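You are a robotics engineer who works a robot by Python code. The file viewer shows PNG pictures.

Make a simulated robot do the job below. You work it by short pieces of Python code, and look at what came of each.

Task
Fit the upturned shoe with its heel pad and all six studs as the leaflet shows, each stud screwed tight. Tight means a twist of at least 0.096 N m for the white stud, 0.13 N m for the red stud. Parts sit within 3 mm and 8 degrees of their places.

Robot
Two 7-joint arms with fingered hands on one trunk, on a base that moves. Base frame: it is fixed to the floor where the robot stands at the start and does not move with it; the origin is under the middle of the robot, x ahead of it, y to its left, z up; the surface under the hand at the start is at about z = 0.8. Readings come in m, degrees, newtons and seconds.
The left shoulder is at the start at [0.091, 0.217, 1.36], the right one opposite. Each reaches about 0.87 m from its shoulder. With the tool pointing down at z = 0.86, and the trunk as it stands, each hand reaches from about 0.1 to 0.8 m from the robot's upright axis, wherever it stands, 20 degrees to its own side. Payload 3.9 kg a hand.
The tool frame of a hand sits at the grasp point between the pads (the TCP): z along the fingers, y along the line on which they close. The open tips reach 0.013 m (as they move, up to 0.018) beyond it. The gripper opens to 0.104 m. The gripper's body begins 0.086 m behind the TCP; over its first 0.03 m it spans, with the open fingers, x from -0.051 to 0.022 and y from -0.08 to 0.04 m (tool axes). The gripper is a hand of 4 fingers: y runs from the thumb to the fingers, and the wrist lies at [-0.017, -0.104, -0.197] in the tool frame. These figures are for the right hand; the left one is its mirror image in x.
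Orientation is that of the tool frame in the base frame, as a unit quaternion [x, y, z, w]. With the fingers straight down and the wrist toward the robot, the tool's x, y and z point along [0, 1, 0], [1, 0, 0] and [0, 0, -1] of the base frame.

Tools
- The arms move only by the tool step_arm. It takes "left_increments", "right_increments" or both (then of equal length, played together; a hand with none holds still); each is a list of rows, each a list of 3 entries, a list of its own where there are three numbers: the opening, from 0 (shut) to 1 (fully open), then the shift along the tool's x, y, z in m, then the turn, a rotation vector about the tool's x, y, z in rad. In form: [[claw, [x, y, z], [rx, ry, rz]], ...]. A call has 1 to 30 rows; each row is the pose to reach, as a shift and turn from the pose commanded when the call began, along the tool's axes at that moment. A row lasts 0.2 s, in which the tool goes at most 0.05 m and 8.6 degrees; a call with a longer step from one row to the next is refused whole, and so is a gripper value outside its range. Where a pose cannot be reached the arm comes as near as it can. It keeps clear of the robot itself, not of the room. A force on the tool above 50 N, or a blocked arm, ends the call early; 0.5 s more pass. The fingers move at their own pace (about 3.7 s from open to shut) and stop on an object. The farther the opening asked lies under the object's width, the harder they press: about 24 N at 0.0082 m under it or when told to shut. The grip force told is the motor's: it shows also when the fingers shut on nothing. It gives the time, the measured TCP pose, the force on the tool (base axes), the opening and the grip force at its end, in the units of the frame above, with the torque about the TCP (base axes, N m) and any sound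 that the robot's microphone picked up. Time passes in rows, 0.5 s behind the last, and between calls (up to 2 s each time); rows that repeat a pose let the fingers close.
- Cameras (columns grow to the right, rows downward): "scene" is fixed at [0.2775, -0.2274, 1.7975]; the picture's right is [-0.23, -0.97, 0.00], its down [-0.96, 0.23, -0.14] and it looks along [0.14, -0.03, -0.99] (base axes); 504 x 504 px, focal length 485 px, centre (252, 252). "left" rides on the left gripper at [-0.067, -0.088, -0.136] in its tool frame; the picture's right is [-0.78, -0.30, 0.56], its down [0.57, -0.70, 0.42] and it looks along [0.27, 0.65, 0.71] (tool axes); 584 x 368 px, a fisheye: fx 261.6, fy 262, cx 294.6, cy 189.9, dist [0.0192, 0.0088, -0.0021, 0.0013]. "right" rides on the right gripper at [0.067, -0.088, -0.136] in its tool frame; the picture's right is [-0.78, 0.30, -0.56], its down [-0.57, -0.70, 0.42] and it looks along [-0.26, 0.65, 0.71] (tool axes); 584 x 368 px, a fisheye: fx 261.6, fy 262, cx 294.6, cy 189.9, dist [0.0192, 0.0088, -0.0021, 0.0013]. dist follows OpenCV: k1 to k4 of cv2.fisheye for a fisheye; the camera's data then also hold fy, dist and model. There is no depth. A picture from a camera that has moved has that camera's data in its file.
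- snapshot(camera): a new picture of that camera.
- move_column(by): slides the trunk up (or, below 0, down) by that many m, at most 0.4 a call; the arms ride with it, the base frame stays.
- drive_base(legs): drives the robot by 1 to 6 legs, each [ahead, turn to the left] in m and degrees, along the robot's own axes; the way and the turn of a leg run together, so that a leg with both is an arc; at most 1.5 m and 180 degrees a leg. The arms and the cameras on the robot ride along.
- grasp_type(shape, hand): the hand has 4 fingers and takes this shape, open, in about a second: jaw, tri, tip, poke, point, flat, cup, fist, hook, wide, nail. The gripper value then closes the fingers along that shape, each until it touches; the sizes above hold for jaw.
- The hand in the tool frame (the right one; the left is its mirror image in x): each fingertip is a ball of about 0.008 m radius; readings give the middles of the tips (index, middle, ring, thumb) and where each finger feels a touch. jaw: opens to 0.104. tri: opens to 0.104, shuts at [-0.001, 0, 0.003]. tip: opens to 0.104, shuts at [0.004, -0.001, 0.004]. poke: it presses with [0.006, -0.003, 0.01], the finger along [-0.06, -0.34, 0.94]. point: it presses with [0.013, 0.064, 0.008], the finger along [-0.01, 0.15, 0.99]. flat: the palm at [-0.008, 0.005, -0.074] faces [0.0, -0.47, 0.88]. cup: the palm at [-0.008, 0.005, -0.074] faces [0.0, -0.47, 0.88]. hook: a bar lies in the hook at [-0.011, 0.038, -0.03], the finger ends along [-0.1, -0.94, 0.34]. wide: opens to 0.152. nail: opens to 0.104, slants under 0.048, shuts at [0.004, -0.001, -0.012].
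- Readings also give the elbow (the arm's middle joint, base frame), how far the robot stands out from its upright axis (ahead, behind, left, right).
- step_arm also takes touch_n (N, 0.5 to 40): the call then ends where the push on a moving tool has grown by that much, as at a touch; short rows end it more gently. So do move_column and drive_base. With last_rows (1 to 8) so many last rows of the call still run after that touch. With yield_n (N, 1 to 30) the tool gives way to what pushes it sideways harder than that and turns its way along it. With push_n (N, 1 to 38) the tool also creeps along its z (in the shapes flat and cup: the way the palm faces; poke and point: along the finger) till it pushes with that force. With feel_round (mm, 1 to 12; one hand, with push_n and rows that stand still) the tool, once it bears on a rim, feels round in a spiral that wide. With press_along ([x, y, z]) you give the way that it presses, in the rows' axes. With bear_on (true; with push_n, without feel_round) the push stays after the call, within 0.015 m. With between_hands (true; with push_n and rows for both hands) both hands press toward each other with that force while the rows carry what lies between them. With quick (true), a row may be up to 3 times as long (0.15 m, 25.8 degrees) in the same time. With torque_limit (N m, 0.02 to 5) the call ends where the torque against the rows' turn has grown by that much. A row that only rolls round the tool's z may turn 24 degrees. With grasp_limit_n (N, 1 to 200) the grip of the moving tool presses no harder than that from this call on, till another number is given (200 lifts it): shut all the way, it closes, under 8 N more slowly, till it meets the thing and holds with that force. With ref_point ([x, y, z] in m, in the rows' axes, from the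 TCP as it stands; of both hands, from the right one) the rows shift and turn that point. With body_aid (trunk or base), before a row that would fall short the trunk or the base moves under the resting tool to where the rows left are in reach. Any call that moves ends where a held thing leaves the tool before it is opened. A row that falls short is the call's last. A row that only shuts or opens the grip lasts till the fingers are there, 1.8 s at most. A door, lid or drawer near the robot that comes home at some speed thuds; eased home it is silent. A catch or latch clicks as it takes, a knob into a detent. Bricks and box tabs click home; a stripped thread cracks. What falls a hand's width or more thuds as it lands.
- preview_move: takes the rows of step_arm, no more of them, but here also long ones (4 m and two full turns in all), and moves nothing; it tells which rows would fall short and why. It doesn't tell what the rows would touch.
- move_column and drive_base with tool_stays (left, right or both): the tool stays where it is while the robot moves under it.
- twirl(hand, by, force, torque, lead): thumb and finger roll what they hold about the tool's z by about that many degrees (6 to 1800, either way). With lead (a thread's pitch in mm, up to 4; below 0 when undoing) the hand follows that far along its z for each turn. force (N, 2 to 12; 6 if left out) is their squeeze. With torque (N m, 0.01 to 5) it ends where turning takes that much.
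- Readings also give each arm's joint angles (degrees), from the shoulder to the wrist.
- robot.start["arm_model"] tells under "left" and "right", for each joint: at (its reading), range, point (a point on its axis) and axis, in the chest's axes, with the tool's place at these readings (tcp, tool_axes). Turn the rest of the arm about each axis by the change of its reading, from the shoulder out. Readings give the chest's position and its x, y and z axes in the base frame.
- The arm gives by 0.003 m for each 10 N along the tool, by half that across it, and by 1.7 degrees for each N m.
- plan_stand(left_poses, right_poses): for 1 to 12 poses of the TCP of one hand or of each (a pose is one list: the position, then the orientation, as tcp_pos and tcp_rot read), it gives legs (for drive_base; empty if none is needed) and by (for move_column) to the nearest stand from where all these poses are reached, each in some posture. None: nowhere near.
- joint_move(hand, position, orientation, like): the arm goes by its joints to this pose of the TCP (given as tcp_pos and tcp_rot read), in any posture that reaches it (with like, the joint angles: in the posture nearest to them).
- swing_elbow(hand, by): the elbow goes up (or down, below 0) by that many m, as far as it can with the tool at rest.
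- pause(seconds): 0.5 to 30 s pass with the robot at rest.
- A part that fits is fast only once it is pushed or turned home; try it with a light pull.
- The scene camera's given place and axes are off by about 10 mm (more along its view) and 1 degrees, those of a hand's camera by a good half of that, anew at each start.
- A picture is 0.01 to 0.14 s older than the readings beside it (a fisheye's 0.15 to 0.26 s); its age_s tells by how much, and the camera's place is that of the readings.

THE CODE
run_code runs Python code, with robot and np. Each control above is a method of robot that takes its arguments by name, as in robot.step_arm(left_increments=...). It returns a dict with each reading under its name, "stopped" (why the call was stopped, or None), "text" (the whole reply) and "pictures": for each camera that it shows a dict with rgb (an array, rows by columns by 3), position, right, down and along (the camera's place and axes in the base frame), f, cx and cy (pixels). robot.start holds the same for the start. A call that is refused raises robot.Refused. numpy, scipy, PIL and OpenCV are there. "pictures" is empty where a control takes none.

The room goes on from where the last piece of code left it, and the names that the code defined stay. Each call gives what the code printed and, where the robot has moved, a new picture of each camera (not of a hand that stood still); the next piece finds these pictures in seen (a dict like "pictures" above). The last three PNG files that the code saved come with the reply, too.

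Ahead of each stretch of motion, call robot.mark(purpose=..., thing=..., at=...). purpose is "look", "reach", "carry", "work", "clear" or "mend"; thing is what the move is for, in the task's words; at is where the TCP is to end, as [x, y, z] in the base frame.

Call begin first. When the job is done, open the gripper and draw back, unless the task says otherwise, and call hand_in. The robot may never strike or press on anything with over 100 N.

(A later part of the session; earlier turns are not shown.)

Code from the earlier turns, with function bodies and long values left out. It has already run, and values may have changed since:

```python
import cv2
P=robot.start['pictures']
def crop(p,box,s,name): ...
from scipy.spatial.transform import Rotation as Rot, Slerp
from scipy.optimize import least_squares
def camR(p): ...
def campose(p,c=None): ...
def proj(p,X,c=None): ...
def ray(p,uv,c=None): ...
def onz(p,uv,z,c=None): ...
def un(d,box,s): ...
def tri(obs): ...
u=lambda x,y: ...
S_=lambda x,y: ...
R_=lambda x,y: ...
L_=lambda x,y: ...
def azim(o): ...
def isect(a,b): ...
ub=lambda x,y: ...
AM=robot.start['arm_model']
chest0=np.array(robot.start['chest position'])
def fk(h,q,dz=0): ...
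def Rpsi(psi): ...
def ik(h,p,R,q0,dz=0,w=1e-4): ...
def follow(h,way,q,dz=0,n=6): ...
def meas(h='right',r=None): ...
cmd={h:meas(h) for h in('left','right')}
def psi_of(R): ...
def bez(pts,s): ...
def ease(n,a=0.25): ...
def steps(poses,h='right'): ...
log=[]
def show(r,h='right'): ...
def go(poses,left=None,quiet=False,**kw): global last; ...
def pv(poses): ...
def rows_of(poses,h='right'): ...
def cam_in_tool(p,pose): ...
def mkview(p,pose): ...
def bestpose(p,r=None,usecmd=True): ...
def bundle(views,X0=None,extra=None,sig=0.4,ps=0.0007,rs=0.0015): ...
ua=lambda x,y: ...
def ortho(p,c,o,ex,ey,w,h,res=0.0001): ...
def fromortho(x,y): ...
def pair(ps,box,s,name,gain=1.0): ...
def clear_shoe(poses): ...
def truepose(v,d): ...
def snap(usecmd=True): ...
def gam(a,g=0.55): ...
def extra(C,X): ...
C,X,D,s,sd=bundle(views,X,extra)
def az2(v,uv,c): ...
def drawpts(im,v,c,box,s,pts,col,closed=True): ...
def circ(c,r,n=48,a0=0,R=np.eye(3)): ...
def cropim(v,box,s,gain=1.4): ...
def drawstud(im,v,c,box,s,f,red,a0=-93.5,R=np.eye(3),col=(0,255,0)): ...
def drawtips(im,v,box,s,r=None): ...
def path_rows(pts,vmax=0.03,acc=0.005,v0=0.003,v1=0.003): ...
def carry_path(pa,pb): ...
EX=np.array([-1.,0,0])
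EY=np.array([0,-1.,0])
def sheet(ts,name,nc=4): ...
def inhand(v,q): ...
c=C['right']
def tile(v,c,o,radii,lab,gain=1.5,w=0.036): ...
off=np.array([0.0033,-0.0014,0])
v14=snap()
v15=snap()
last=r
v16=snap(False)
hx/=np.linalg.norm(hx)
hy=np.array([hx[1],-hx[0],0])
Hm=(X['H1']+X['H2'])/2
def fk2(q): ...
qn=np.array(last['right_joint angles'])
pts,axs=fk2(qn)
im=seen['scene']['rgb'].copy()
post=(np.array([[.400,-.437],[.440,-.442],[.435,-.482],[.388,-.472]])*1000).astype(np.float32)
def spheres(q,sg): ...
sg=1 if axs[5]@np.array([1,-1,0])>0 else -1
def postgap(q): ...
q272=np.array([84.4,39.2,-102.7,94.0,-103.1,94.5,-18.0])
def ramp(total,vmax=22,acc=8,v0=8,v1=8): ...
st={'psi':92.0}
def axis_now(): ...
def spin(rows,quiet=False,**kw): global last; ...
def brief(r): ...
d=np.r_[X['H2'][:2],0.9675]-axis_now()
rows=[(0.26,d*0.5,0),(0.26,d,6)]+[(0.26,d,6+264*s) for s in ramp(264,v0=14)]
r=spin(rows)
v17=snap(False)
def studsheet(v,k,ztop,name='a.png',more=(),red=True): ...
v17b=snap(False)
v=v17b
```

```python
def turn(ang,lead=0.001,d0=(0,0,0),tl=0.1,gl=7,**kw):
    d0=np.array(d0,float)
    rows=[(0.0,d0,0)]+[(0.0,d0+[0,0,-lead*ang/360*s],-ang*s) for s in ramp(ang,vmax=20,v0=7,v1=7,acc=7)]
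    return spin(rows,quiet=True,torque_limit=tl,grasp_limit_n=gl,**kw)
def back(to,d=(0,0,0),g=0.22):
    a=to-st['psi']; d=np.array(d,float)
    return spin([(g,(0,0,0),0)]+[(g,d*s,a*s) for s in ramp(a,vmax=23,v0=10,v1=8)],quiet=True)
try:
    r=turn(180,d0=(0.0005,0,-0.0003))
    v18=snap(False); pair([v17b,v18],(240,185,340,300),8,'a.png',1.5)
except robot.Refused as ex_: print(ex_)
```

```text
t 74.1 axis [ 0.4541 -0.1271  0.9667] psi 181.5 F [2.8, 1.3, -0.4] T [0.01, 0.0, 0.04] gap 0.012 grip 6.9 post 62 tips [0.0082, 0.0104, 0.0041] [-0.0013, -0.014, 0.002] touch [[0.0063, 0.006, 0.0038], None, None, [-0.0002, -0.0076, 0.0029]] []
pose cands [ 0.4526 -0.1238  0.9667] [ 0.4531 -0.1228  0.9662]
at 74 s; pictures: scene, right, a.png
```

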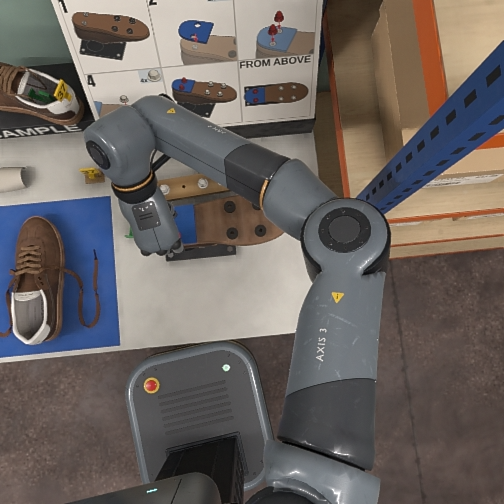

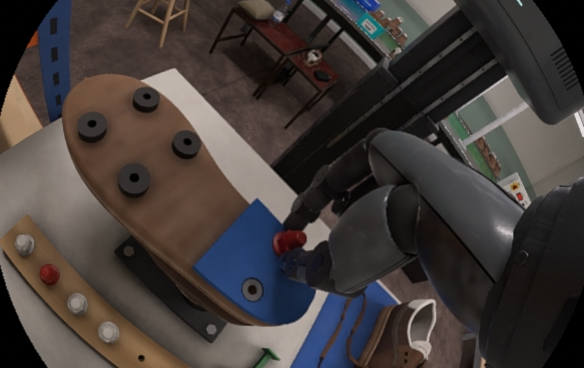

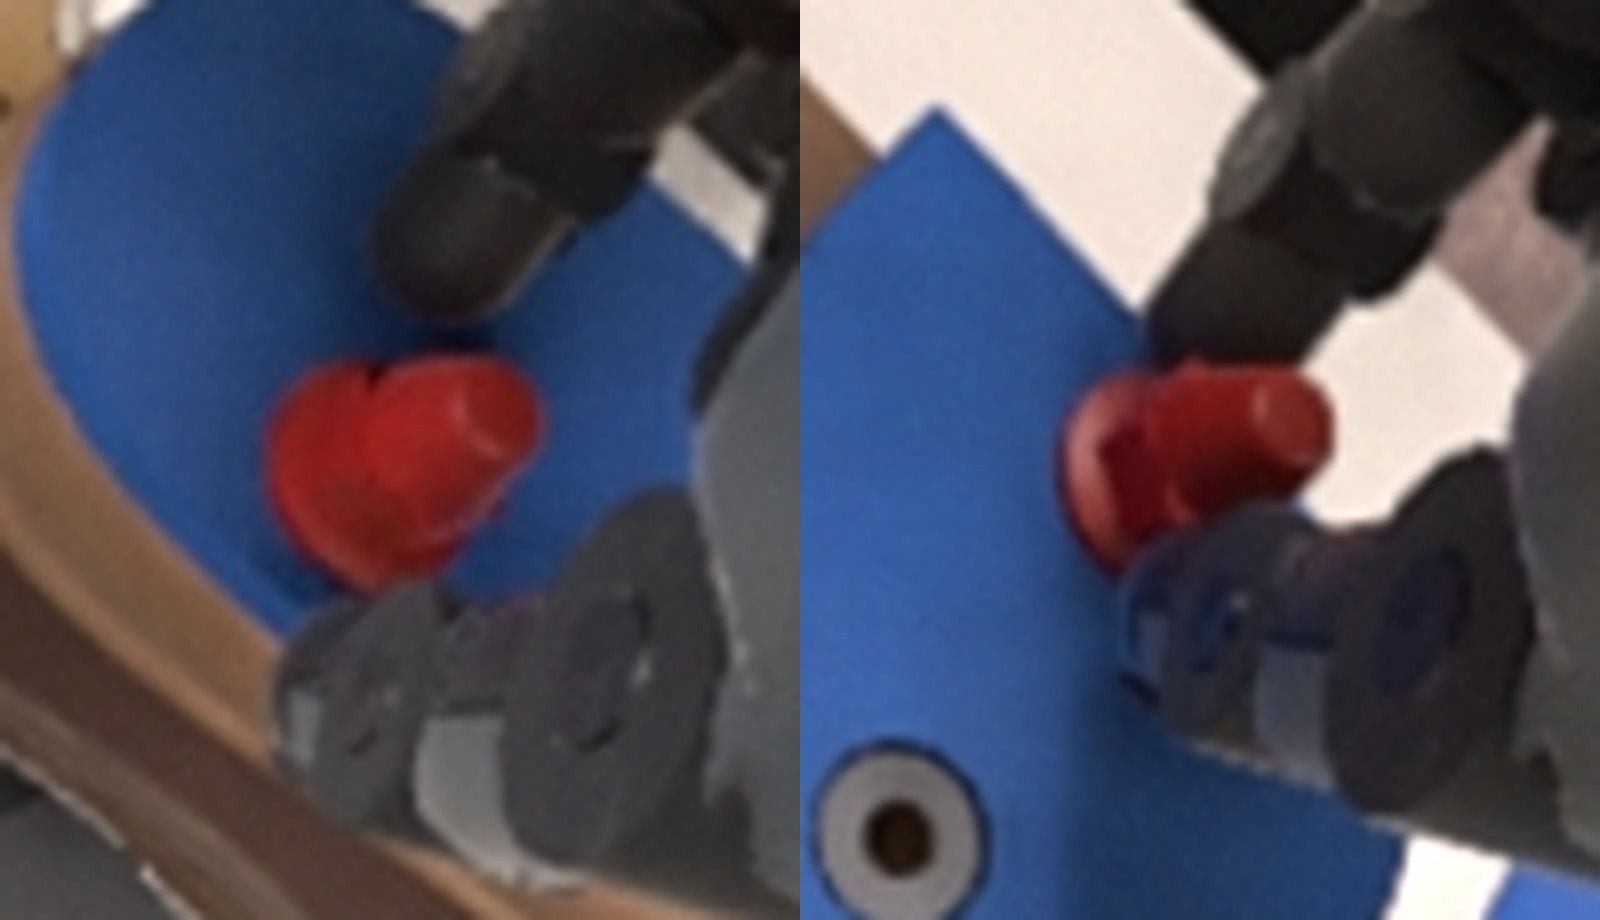

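```python
from scipy.ndimage import gaussian_filter, map_coordinates
def darkspot(v,cc,o,rad=0.005):
    a=ortho(v,cc,np.array(o),EX,EY,0.024001,0.024001,0.0002).astype(float).mean(2); a=np.log(a+12)
    g=gaussian_filter(a,7)-gaussian_filter(a,14); yy,xx=np.mgrid[:120,:120]; g[np.hypot(xx-59.5,yy-59.5)>rad/0.0002]=9
    j,i=np.unravel_index(np.argmin(g),g.shape)
    return proj(v,np.array(o)+(i-59.5)*0.0002*EX-(j-59.5)*0.0002*EY,cc)[0],g[j,i]
def localize(v,keys,verbose=True):
    ob={k:darkspot(v,C['right'],X[k]) for k in keys}
    W=np.array([X[k] for k in keys]); U=np.array([ob[k][0] for k in keys]); Rc,tc=campose(v); a=v['pose'][0]
    def tod(x):
        dR=Rot.from_rotvec(x[3:]).as_matrix(); t=a+dR@(tc-a)+x[:3]
        return np.r_[Rc.T@(t-tc),Rc.T@x[3:]]
    f=lambda x:np.r_[((proj(v,W,C['right']+tod(x))-U)/0.3).ravel(),x[:3]/0.001,x[3:]/[0.003,0.003,0.02]]
    s=least_squares(f,np.zeros(6),x_scale=0.001,loss='soft_l1')
    if verbose: print('loc shift mm',s.x[:3]*1000,'rot deg',np.degrees(s.x[3:]),'res px',np.abs(s.fun[:-6]).max()*0.3)
    return C['right']+tod(s.x),s.x
def red_height(v,cc,k,z0):
    t=campose(v,cc)[1]; u_=np.r_[X[k][:2]-t[:2],0]; dist=np.linalg.norm(u_); u_/=dist; out=[]
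    im=v['rgb'].astype(float); red=(im[...,0]+3)/(im[...,1]+im[...,2]+im[...,0]+9)
    for z,rad in((z0,0.004),(z0-0.0202,-0.01)):
        s_=np.linspace(-0.004,0.004,161); uv=proj(v,np.r_[X[k][:2],z]+(rad+s_)[:,None]*u_,cc)
        pr=map_coordinates(red,[uv[:,1],uv[:,0]],order=3); g=np.gradient(gaussian_filter(pr,5))*-np.sign(rad); e_=s_[np.argmax(g)]
        out.append(z0+e_*(t[2]-z)/(dist+rad))
    return np.array(out)
X['S2h']=X['S2f']-[0,0,0.002]
for v,ks in((v14,['H1','F1','F3','S2h']),(v15,['H1','F1','F3','S2h']),(v18,['H1','F1','F2','F3','F4','S2h'])):
    cc,x=localize(v,ks); print(red_height(v,cc,'H2',0.976),'tcp z',v['pose'][0][2]+x[2])
c_=c; c=cc; studsheet(v18,'H2',0.976,more=['H1','F2','F1','F4','cN','cF']); c=c_
```

```text
loc shift mm [ 0.0726 -1.1195 -1.169 ] rot deg [0.1936 0.0489 0.239 ] res px 0.32547323161790587
[0.9762 0.9785] tcp z 0.9672179244400075
loc shift mm [-0.0665 -1.0449 -0.9261] rot deg [0.0927 0.0806 0.2948] res px 0.15560845351240007
[0.9759 0.978 ] tcp z 0.9667975873504188
loc shift mm [-0.4094  0.7282  2.6352] rot deg [-0.6476  0.2269  0.1035] res px 4.198630324335511
[0.9791 0.9799] tcp z 0.9690985173878532
at 74 s; pictures: a.png
```

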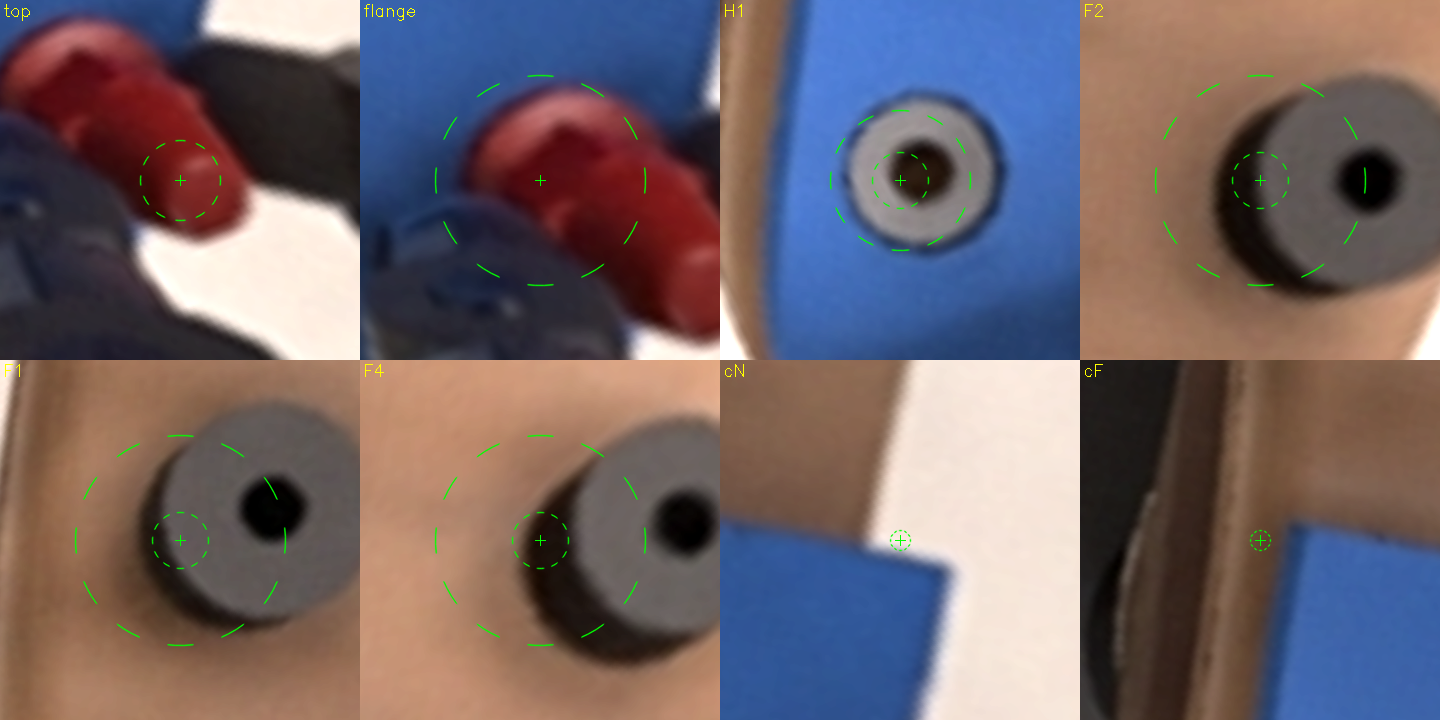

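```python
def localize(v,keys,verbose=True):
    W=np.array([X[k] for k in keys]); Rc,tc=campose(v); a=v['pose'][0]
    def tod(x):
        dR=Rot.from_rotvec(x[3:]).as_matrix(); t=a+dR@(tc-a)+x[:3]
        return np.r_[Rc.T@(t-tc),Rc.T@x[3:]]
    L=np.log(v['rgb'].astype(float).mean(2)+12); best=None
    for yw in np.radians(np.arange(-6,6.1,0.4)):
        x=np.r_[0,0,0,0,0,yw]; cc=C['right']+tod(x); sc=0
        for w in W:
            ui=proj(v,circ(w,0.001,6),cc); uo=proj(v,circ(w,0.0053,12),cc)
            o_=map_coordinates(L,[uo[:,1],uo[:,0]],order=1); sc+=np.sort(o_)[2]-map_coordinates(L,[ui[:,1],ui[:,0]],order=1).mean()
        if best is None or sc>best[0]: best=(sc,x)
    x=best[1]
    for it in range(2):
        U=np.array([darkspot(v,C['right']+tod(x),X[k],0.004)[0] for k in keys])
        f=lambda x:np.r_[((proj(v,W,C['right']+tod(x))-U)/0.3).ravel(),x[:3]/0.001,x[3:]/[0.003,0.003,0.04]]
        s=least_squares(f,x,x_scale=0.001,loss='soft_l1'); x=s.x
    if verbose: print('loc shift mm',x[:3]*1000,'rot deg',np.degrees(x[3:]),'res px %.2f'%(np.abs(s.fun[:-6]).max()*0.3))
    return C['right']+tod(x),x
v18b=snap(False); print(v18b['age_s'])
for v in (v18,v18b):
    cc,x=localize(v,['H1','F1','F2','F3','F4','S2h']); print(red_height(v,cc,'H2',0.976),'tcp z',v['pose'][0][2]+x[2])
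c_=c; c=cc; studsheet(v18b,'H2',0.976,more=['H1','F2','F1','F4','cN','cF']); c=c_
pair([P['scene'],seen['scene']],(150,150,310,280),5,'b.png')
```

```text
pose cands [ 0.4526 -0.1238  0.9667] [ 0.4531 -0.1228  0.9662]
0.217
loc shift mm [ 0.0216  0.444  -0.7816] rot deg [ 0.0465 -0.1252  3.705 ] res px 0.34
[0.9748 0.9753] tcp z 0.9656816737692502
loc shift mm [-0.007   0.4984 -0.8615] rot deg [ 0.0401 -0.1287  3.6951] res px 0.37
[0.9748 0.9752] tcp z 0.965601778532726
at 74 s; pictures: a.png, b.png
```

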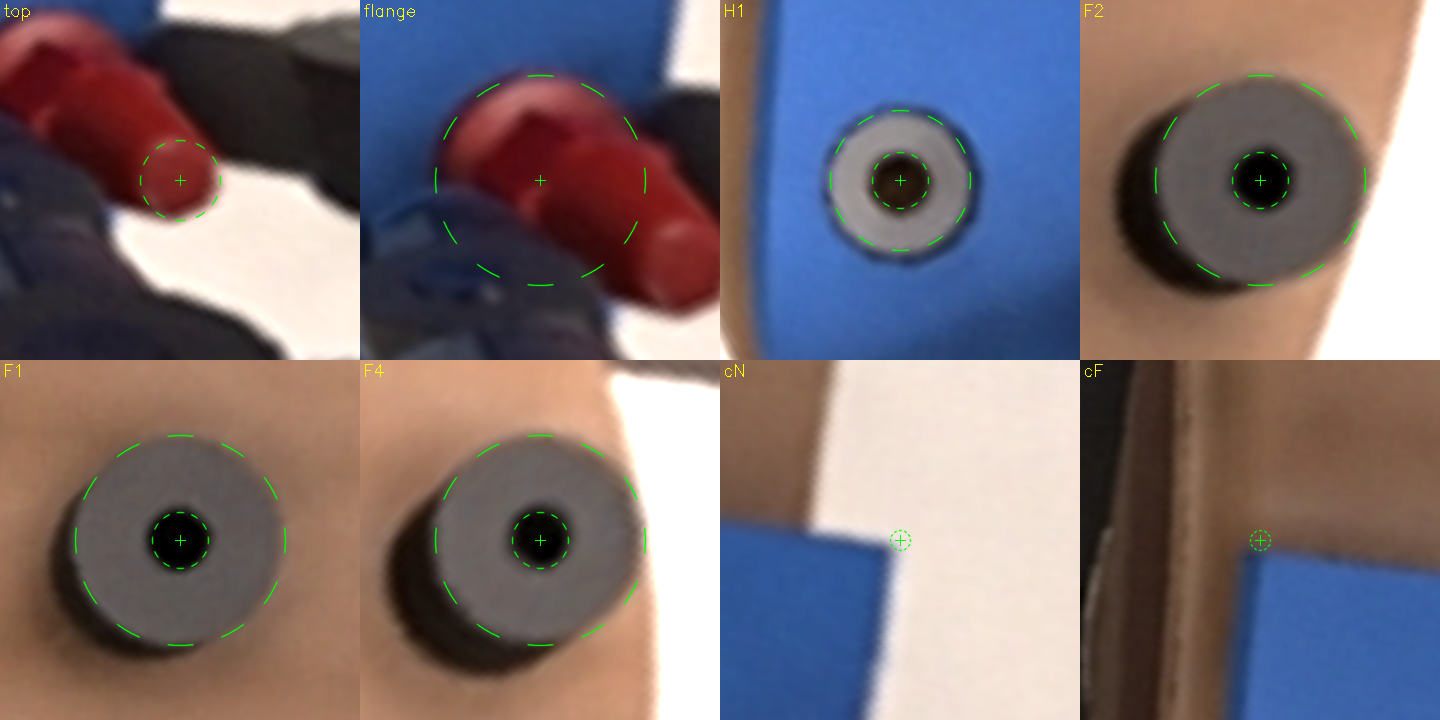

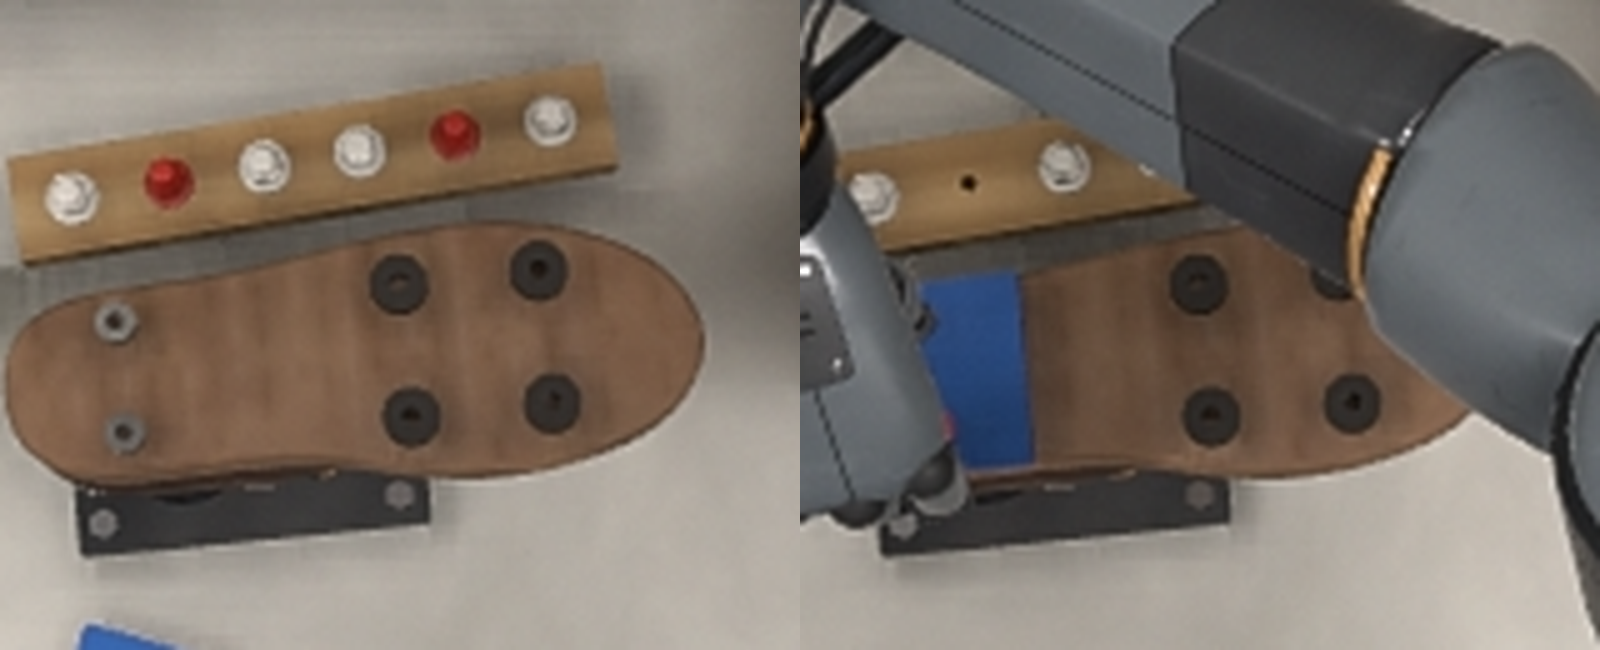

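```python
r=back(362,d=(0.0005,0.0002,0))
r=turn(180)
v19=snap(False); cc,x=localize(v19,['H1','F1','F2','F3','F4','S2h']); print(red_height(v19,cc,'H2',0.975),'tcp z',v19['pose'][0][2]+x[2])
pair([v18,v19],(240,185,340,310),8,'a.png',1.5)
```

```text
t 77.6 axis [ 0.455  -0.127   0.9652] psi 1.9 F [0.4, -0.2, -1.3] T [0.02, 0.03, 0.0] gap 0.0244 grip 0.0 post 44 tips [0.0082, 0.0193, 0.0041] [-0.0004, -0.0197, 0.0021] touch None []
t 81.3 axis [ 0.4548 -0.1266  0.9662] psi 181.6 F [2.4, 1.2, -0.2] T [0.03, 0.01, 0.0] gap 0.0124 grip 7.0 post 60 tips [0.0075, 0.0104, 0.0039] [-0.001, -0.0139, 0.0034] touch [[0.0062, 0.0057, 0.0043], None, None, [0.0019, -0.008, 0.0031]] []
pose cands [ 0.4533 -0.1233  0.9662] [ 0.4525 -0.1245  0.9657]
loc shift mm [ 0.4706  0.0447 -1.2417] rot deg [-0.0922 -0.1196  0.9314] res px 0.39
[0.9741 0.9747] tcp z 0.9647196215980561
at 81 s; pictures: scene, a.png
```

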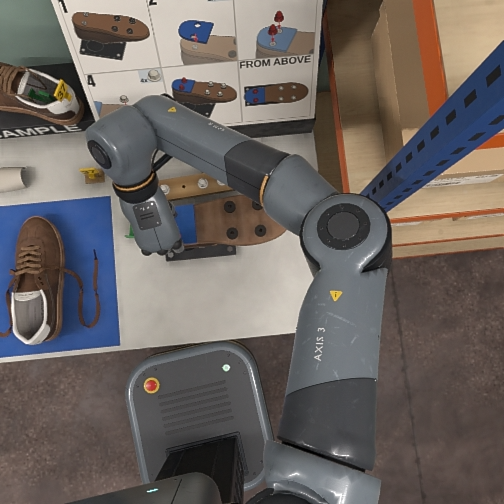

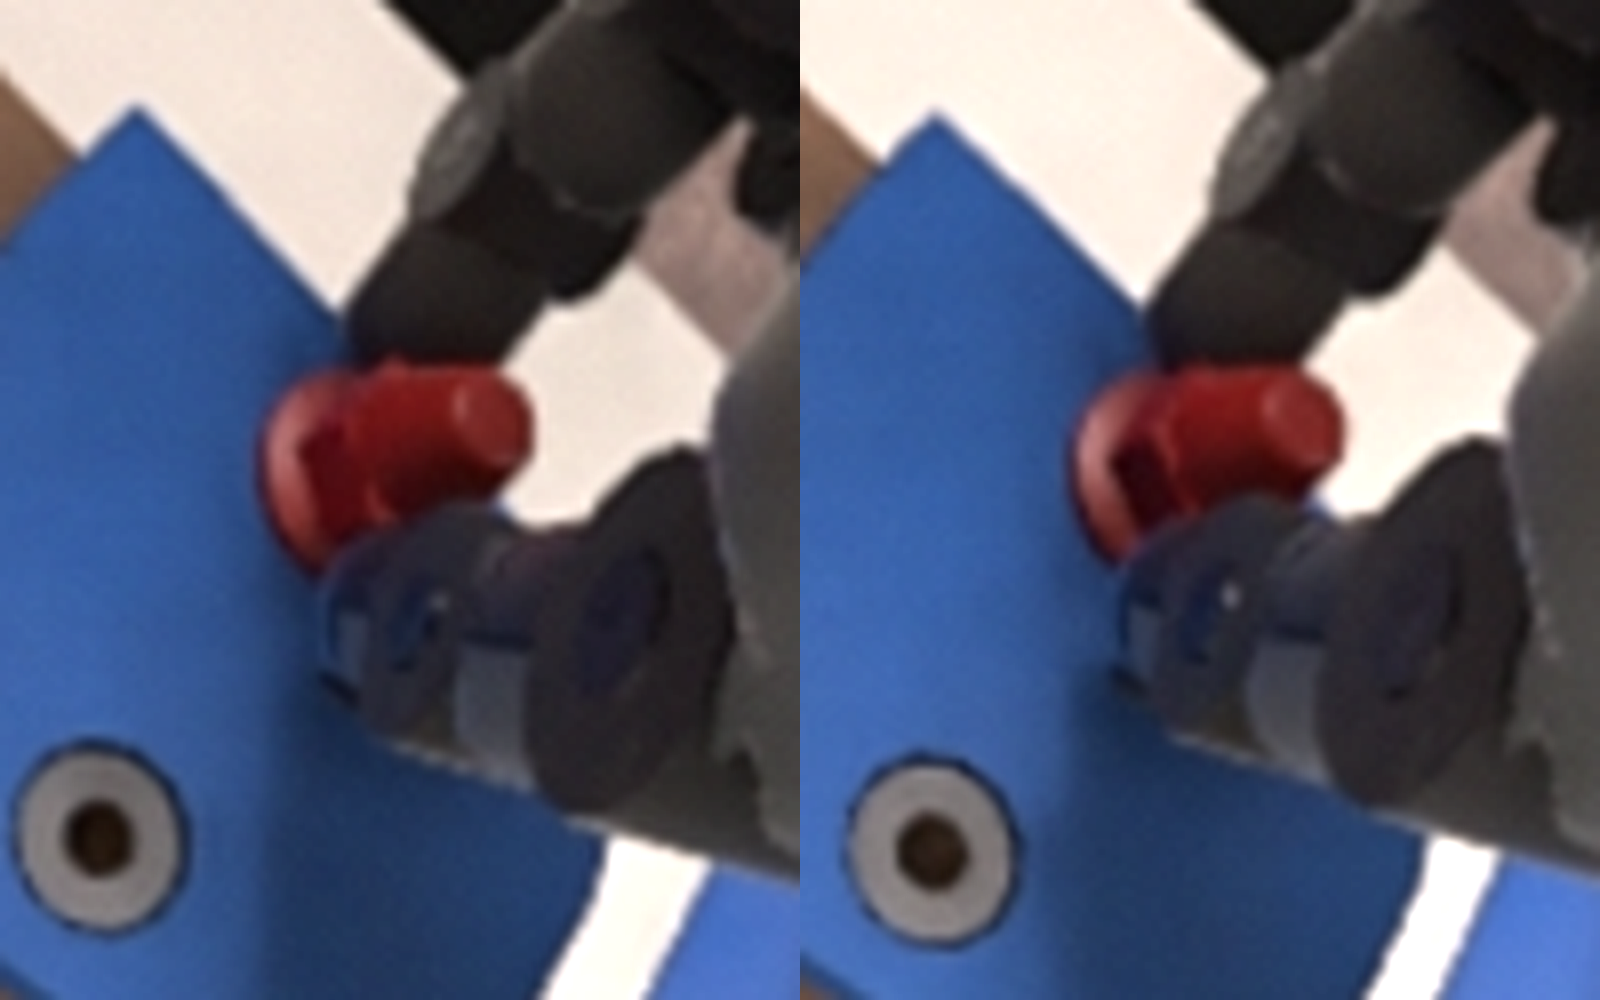

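```python
for i in range(4):
    r=back(362,d=(0.0003,0.0002,0) if i==0 else (0,0,0),g=0.20)
    if r['stopped']: break
    r=turn(180,tl=0.08,gl=10)
    v20=snap(False)
    if r['stopped']: break
    cc,x=localize(v20,['H1','F1','F2','F3','F4','S2h']); h=red_height(v20,cc,'H2',0.974); print(h,'tcp z',v20['pose'][0][2]+x[2])
    if h.mean()<0.9728 or abs(r['right_torque'][2])>0.06 or r['right_wrist_force'][2]>3: break
pair([v19,v20],(240,185,340,310),8,'a.png',1.5)
```

```text
t 84.6 axis [ 0.4527 -0.1266  0.966 ] psi 1.9 F [-0.3, 0.0, -0.1] T [0.02, 0.06, 0.0] gap 0.0213 grip 0.0 post 45 tips [0.0079, 0.0169, 0.0033] [0.0003, -0.019, 0.0029] touch None []
t 88.2 axis [ 0.4561 -0.128   0.9667] psi 181.1 F [3.5, -2.0, 0.8] T [0.01, -0.06, 0.02] gap 0.013 grip 10.7 post 61 tips [0.0073, 0.0107, 0.0034] [0.0, -0.0148, 0.0029] touch [[0.0059, 0.0056, 0.0032], None, None, [0.0012, -0.0075, 0.0019]] []
pose cands [ 0.4546 -0.1247  0.9667] [ 0.4544 -0.124   0.9665]
loc shift mm [-0.2558 -0.184  -1.57  ] rot deg [-0.0276  0.1003  0.2774] res px 0.45
[0.9735 0.9739] tcp z 0.9650343368449732
t 91.7 axis [ 0.454  -0.1259  0.9661] psi 1.8 F [-0.6, 0.7, 0.4] T [0.03, -0.01, 0.0] gap 0.0215 grip 0.0 post 44 tips [0.0076, 0.0169, 0.0043] [0.0003, -0.0187, 0.0025] touch [[0.0127, 0.0176, 0.0127], None, None, None] []
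t 95.2 axis [ 0.4549 -0.1282  0.9657] psi 181.5 F [3.3, -2.8, 0.8] T [0.0, -0.05, 0.11] gap 0.0069 grip 10.6 post 61 tips [0.0074, 0.0094, 0.0035] [-0.0009, -0.0142, 0.003] touch [[0.0054, 0.0053, 0.0033], None, None, [0.0021, -0.0119, 0.0043]] []
pose cands [ 0.4534 -0.1249  0.9657] [ 0.4538 -0.1239  0.9653]
loc shift mm [-0.3592 -0.2136 -0.9989] rot deg [-0.0426 -0.0564  1.7526] res px 0.40
[0.973  0.9738] tcp z 0.9644876342079751
at 95 s; pictures: scene, right, a.png
```

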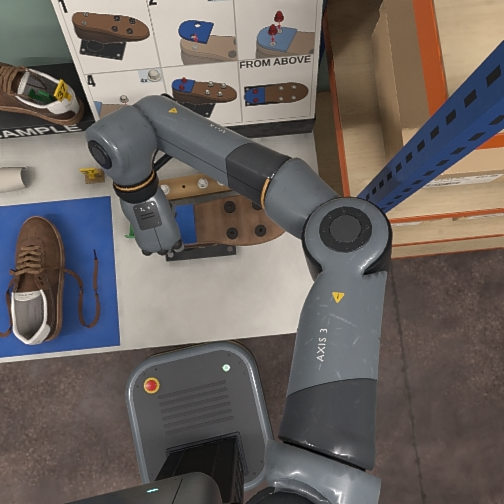

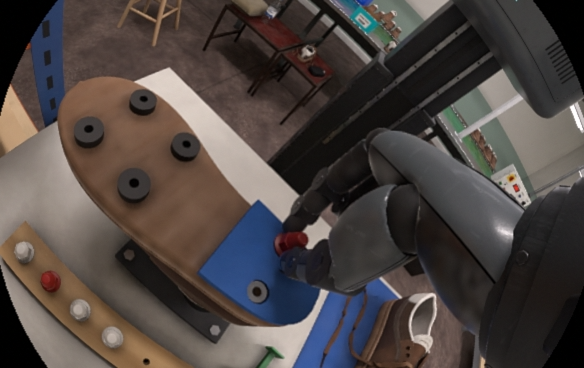

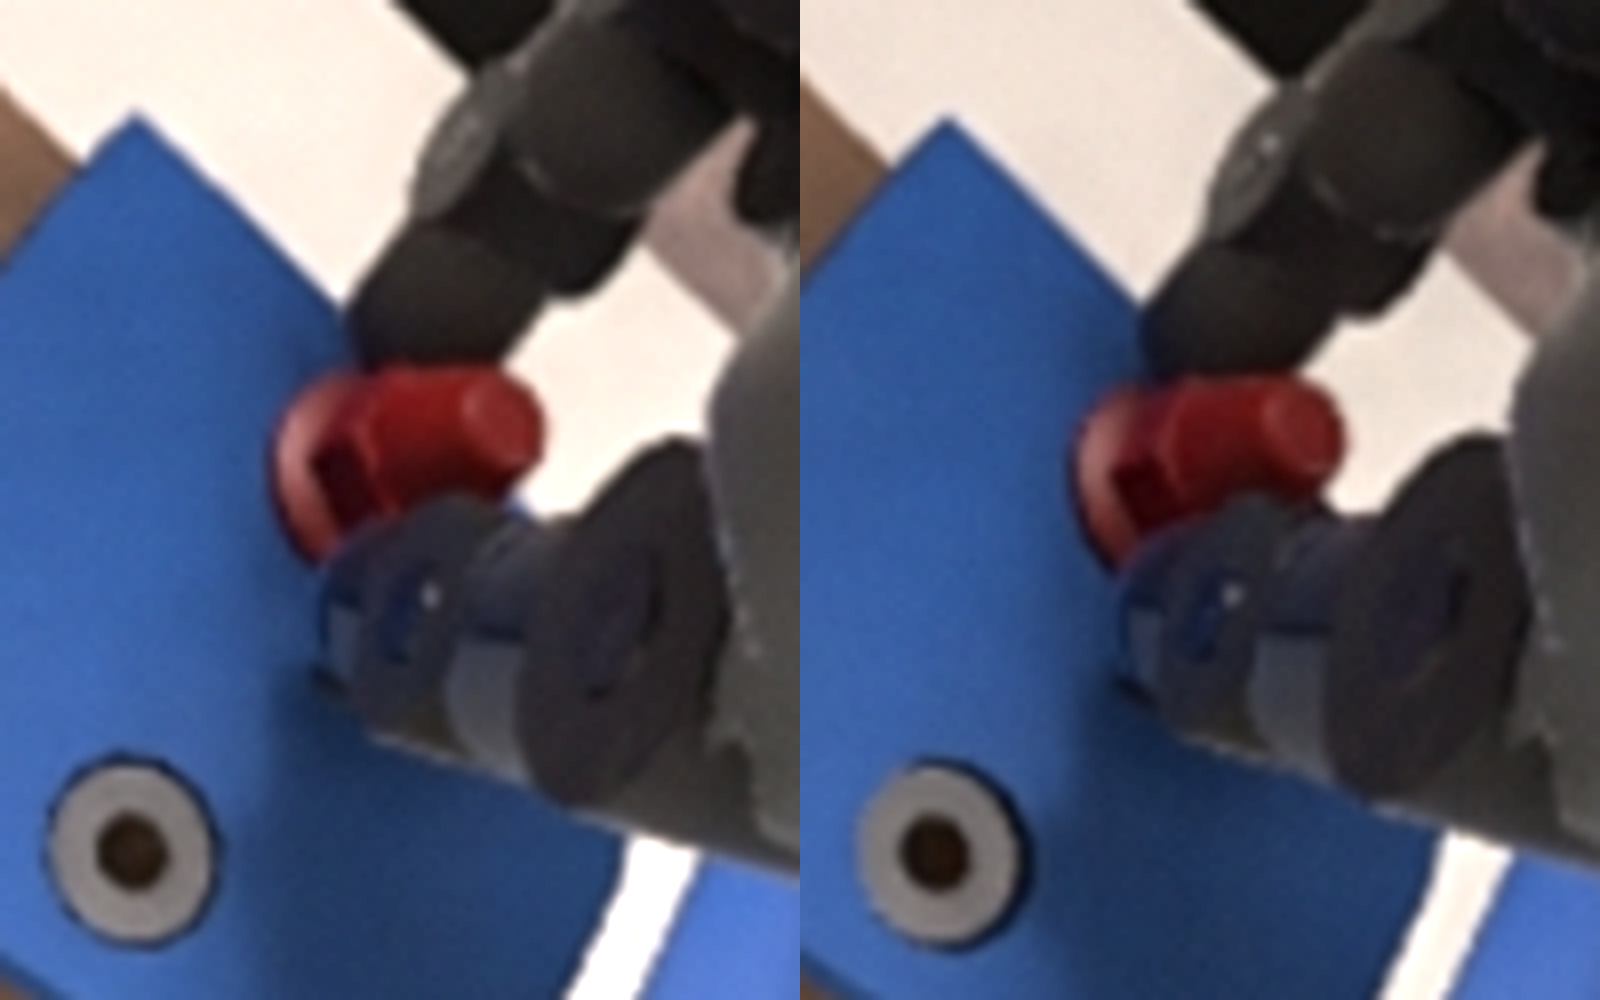

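```python
def tz(r):
    p,R=meas('right',r); o=R@off; F=r['right_wrist_force']; return r['right_torque'][2]-(o[0]*F[1]-o[1]*F[0])
r=spin([(0,(0,0,0),-a) for a in (2,5,8,11)],grasp_limit_n=16,torque_limit=0.12); print(tz(r))
v21=snap(False); pair([v20,v21],(250,205,330,290),10,'a.png',1.7)
```

```text
t: 96.3
right_tcp_pos: [0.4539, -0.1251, 0.9652]
right_tcp_rot: [-0.646, 0.763, 0.003, -0.001]
right_wrist_force: [0.1, -2.2, 1.1]
right_torque: [-0.01, 0.02, 0.04]
right_finger_gap: 0.0084
right_gripper_force: 15.8
right_shape: tip
right_fingertips: [[0.0074, 0.0094, 0.0035], [-0.0105, -0.0012, -0.0574], [-0.0297, -0.0051, -0.0643], [-0.0027, -0.0135, 0.0022]]
right_touch: [[0.0057, 0.0061, 0.0042], -, -, [0.001, -0.0094, 0.0045]]
right_joint angles: [62.5, 44.5, -79.8, 71.9, -71.2, 93.7, 45.6]
right_elbow: [0.3293, -0.355, 1.264]
right joints allow a turn about the tool's z of: [110.0, -310.0]
chest position: [-0.0, 0.0003, 1.338]
0.04149170268985838
pose cands [ 0.4539 -0.1251  0.9652] [ 0.4546 -0.1251  0.9657]
at 96 s; pictures: scene, right, a.png
```

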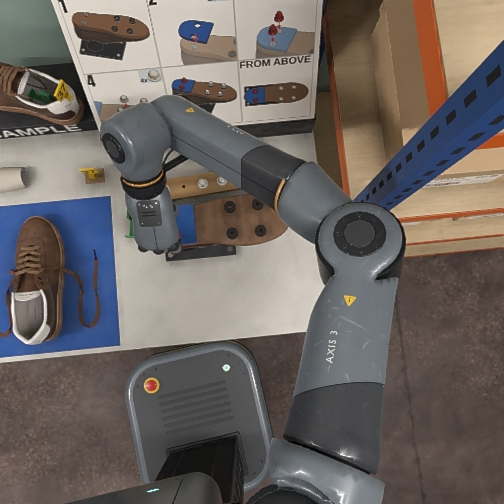

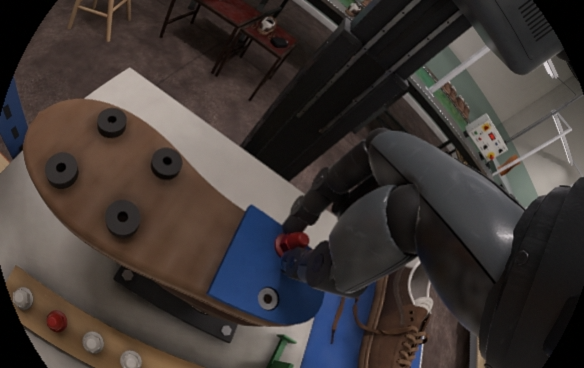

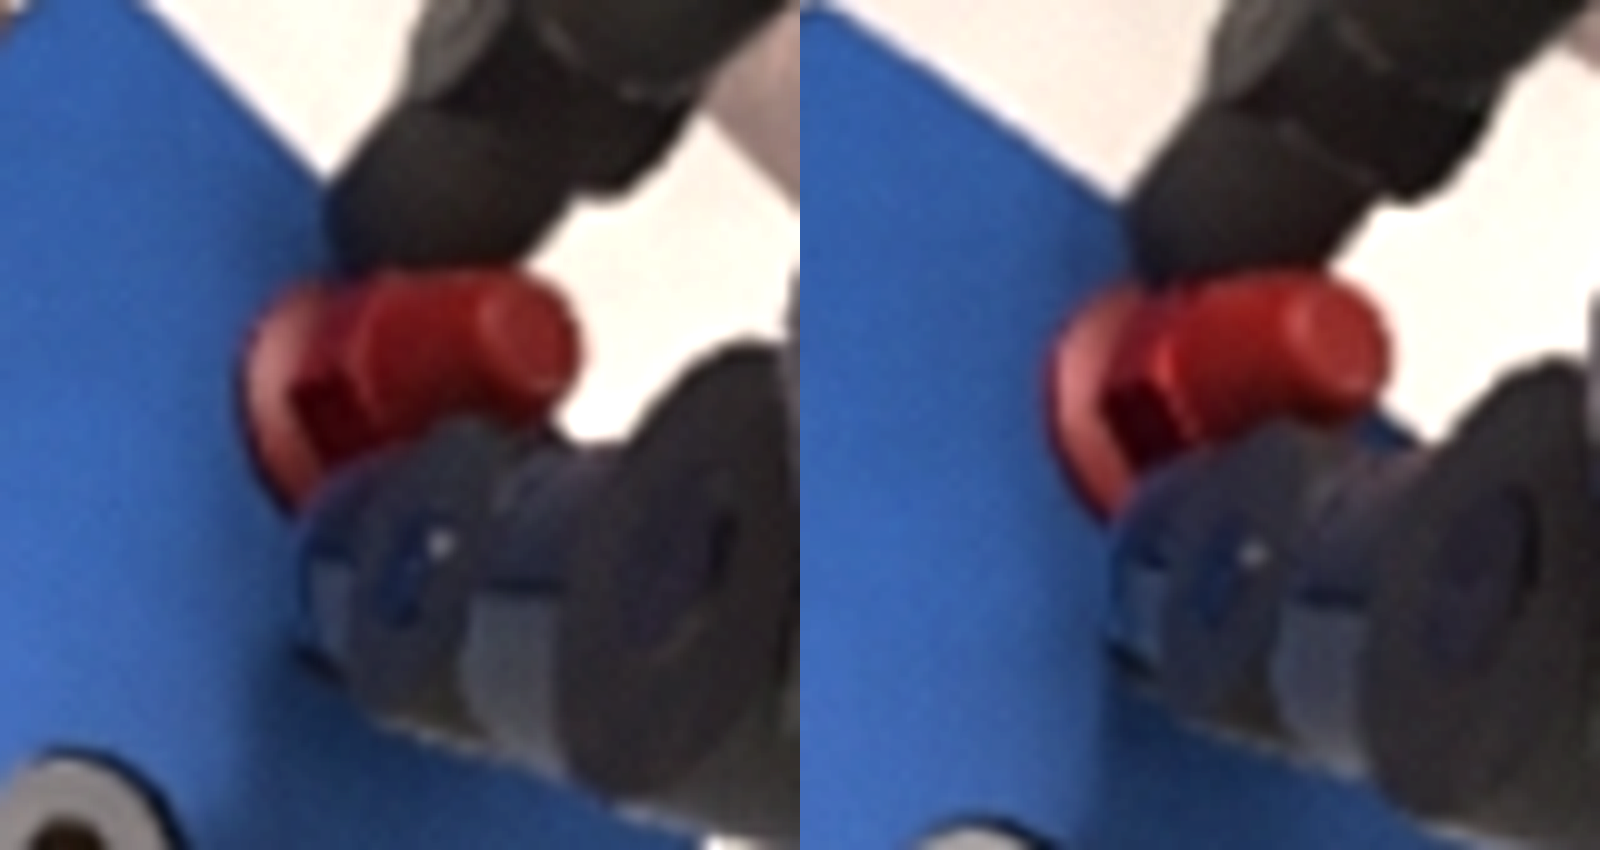

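```python
r=back(351,d=(0.0,-0.0003,0.0002),g=0.20)
v22=snap(False)
def tighten(ang,tl,gl,v=8,lead=0.0,d0=(0,0,0),close=True):
    d0=np.array(d0,float)
    rows=([(0.0,d0,0)] if close else [])+[(0.0,d0+[0,0,-lead*ang/360*s],-ang*s) for s in ramp(ang,vmax=v,v0=4,v1=4,acc=4)]
    r=spin(rows,quiet=True,torque_limit=tl,grasp_limit_n=gl); print('tz %.3f'%tz(r)); return r
r=tighten(170,0.16,16,v=10)
v23=snap(False); pair([v22,v23],(250,205,330,290),10,'a.png',1.7)
```

```text
t 99.8 axis [ 0.4536 -0.128   0.9654] psi 350.9 F [-0.4, 0.1, 0.6] T [0.0, -0.01, -0.04] gap 0.0211 grip 0.3 post 43 tips [0.0081, 0.0188, 0.0041] [-0.0002, -0.0189, 0.0033] touch None []
pose cands [ 0.4545 -0.1315  0.9654] [ 0.4549 -0.1306  0.9654]
t 105.0 axis [ 0.4544 -0.1274  0.9659] psi 180.7 F [2.8, -0.9, 0.9] T [0.04, -0.15, 0.1] gap 0.0072 grip 16.0 post 61 tips [0.0089, 0.0097, 0.004] [-0.0006, -0.0141, 0.0029] touch [[0.0051, 0.0058, 0.0041], None, None, [0.0026, -0.011, 0.0056]] []
tz 0.092
pose cands [ 0.453  -0.1241  0.9659] [ 0.4536 -0.1223  0.9655]
at 105 s; pictures: scene, right, a.png
```

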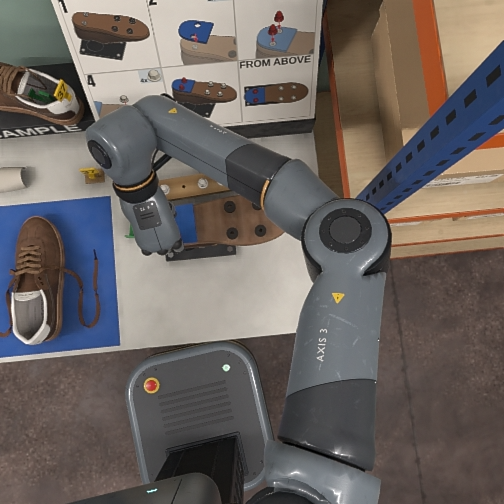

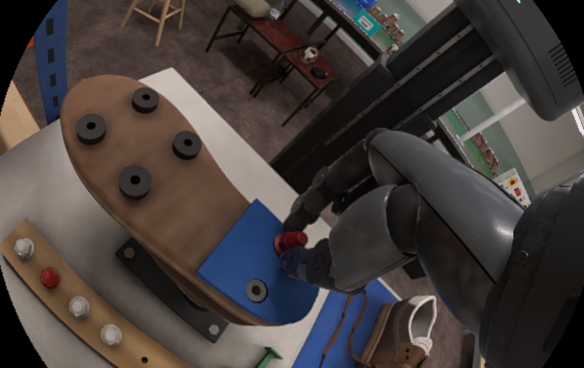

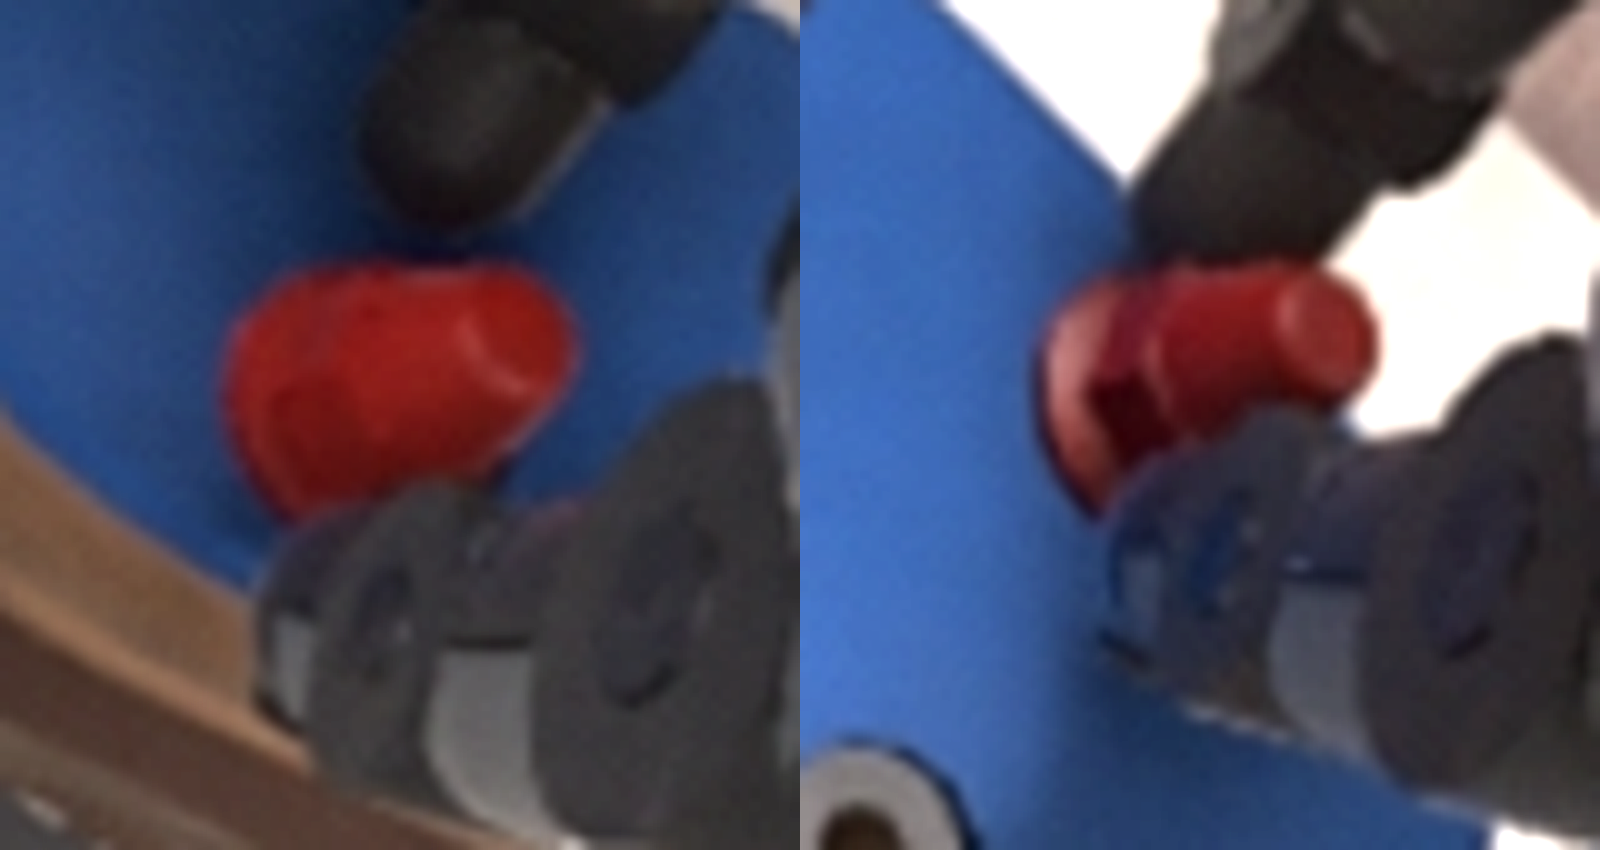

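```python
ts=[]
for v in (v18,v19,v20,v21,v23):
    cc,x=localize(v,['H1','F1','F2','F3','F4']+([] if v is v21 else ['S2h'])); h=red_height(v,cc,'H2',0.974); print(h,'tcp z',v['pose'][0][2]+x[2])
    a=np.clip(ortho(v,cc,X['H2']+[-0.003,0.004,0.002],EX,EY,0.040001,0.040001,0.00008)*1.9,0,255).astype(np.uint8).copy()
    cv2.circle(a,(int(250-0.003/0.00008),int(250-0.004/0.00008)),int(0.0105/0.00008),(0,255,0),1); ts.append(a)
sheet(ts,'a.png',3)
```

```text
loc shift mm [ 0.0216  0.444  -0.7816] rot deg [ 0.0465 -0.1252  3.705 ] res px 0.34
[0.9748 0.9753] tcp z 0.9656816737692502
loc shift mm [ 0.4706  0.0447 -1.2417] rot deg [-0.0922 -0.1196  0.9314] res px 0.39
[0.9741 0.9747] tcp z 0.9647196215980561
loc shift mm [-0.3592 -0.2136 -0.9989] rot deg [-0.0426 -0.0564  1.7526] res px 0.40
[0.973  0.9738] tcp z 0.9644876342079751
loc shift mm [-0.4109  0.2851 -1.1196] rot deg [-0.1122  0.0116  0.9732] res px 0.85
[0.9731 0.9737] tcp z 0.964341353252032
loc shift mm [ 0.301  -0.9428 -1.2518] rot deg [-0.027  -0.1485  3.3841] res px 0.40
[0.9727 0.9735] tcp z 0.9644593894908249
at 105 s; pictures: a.png
```

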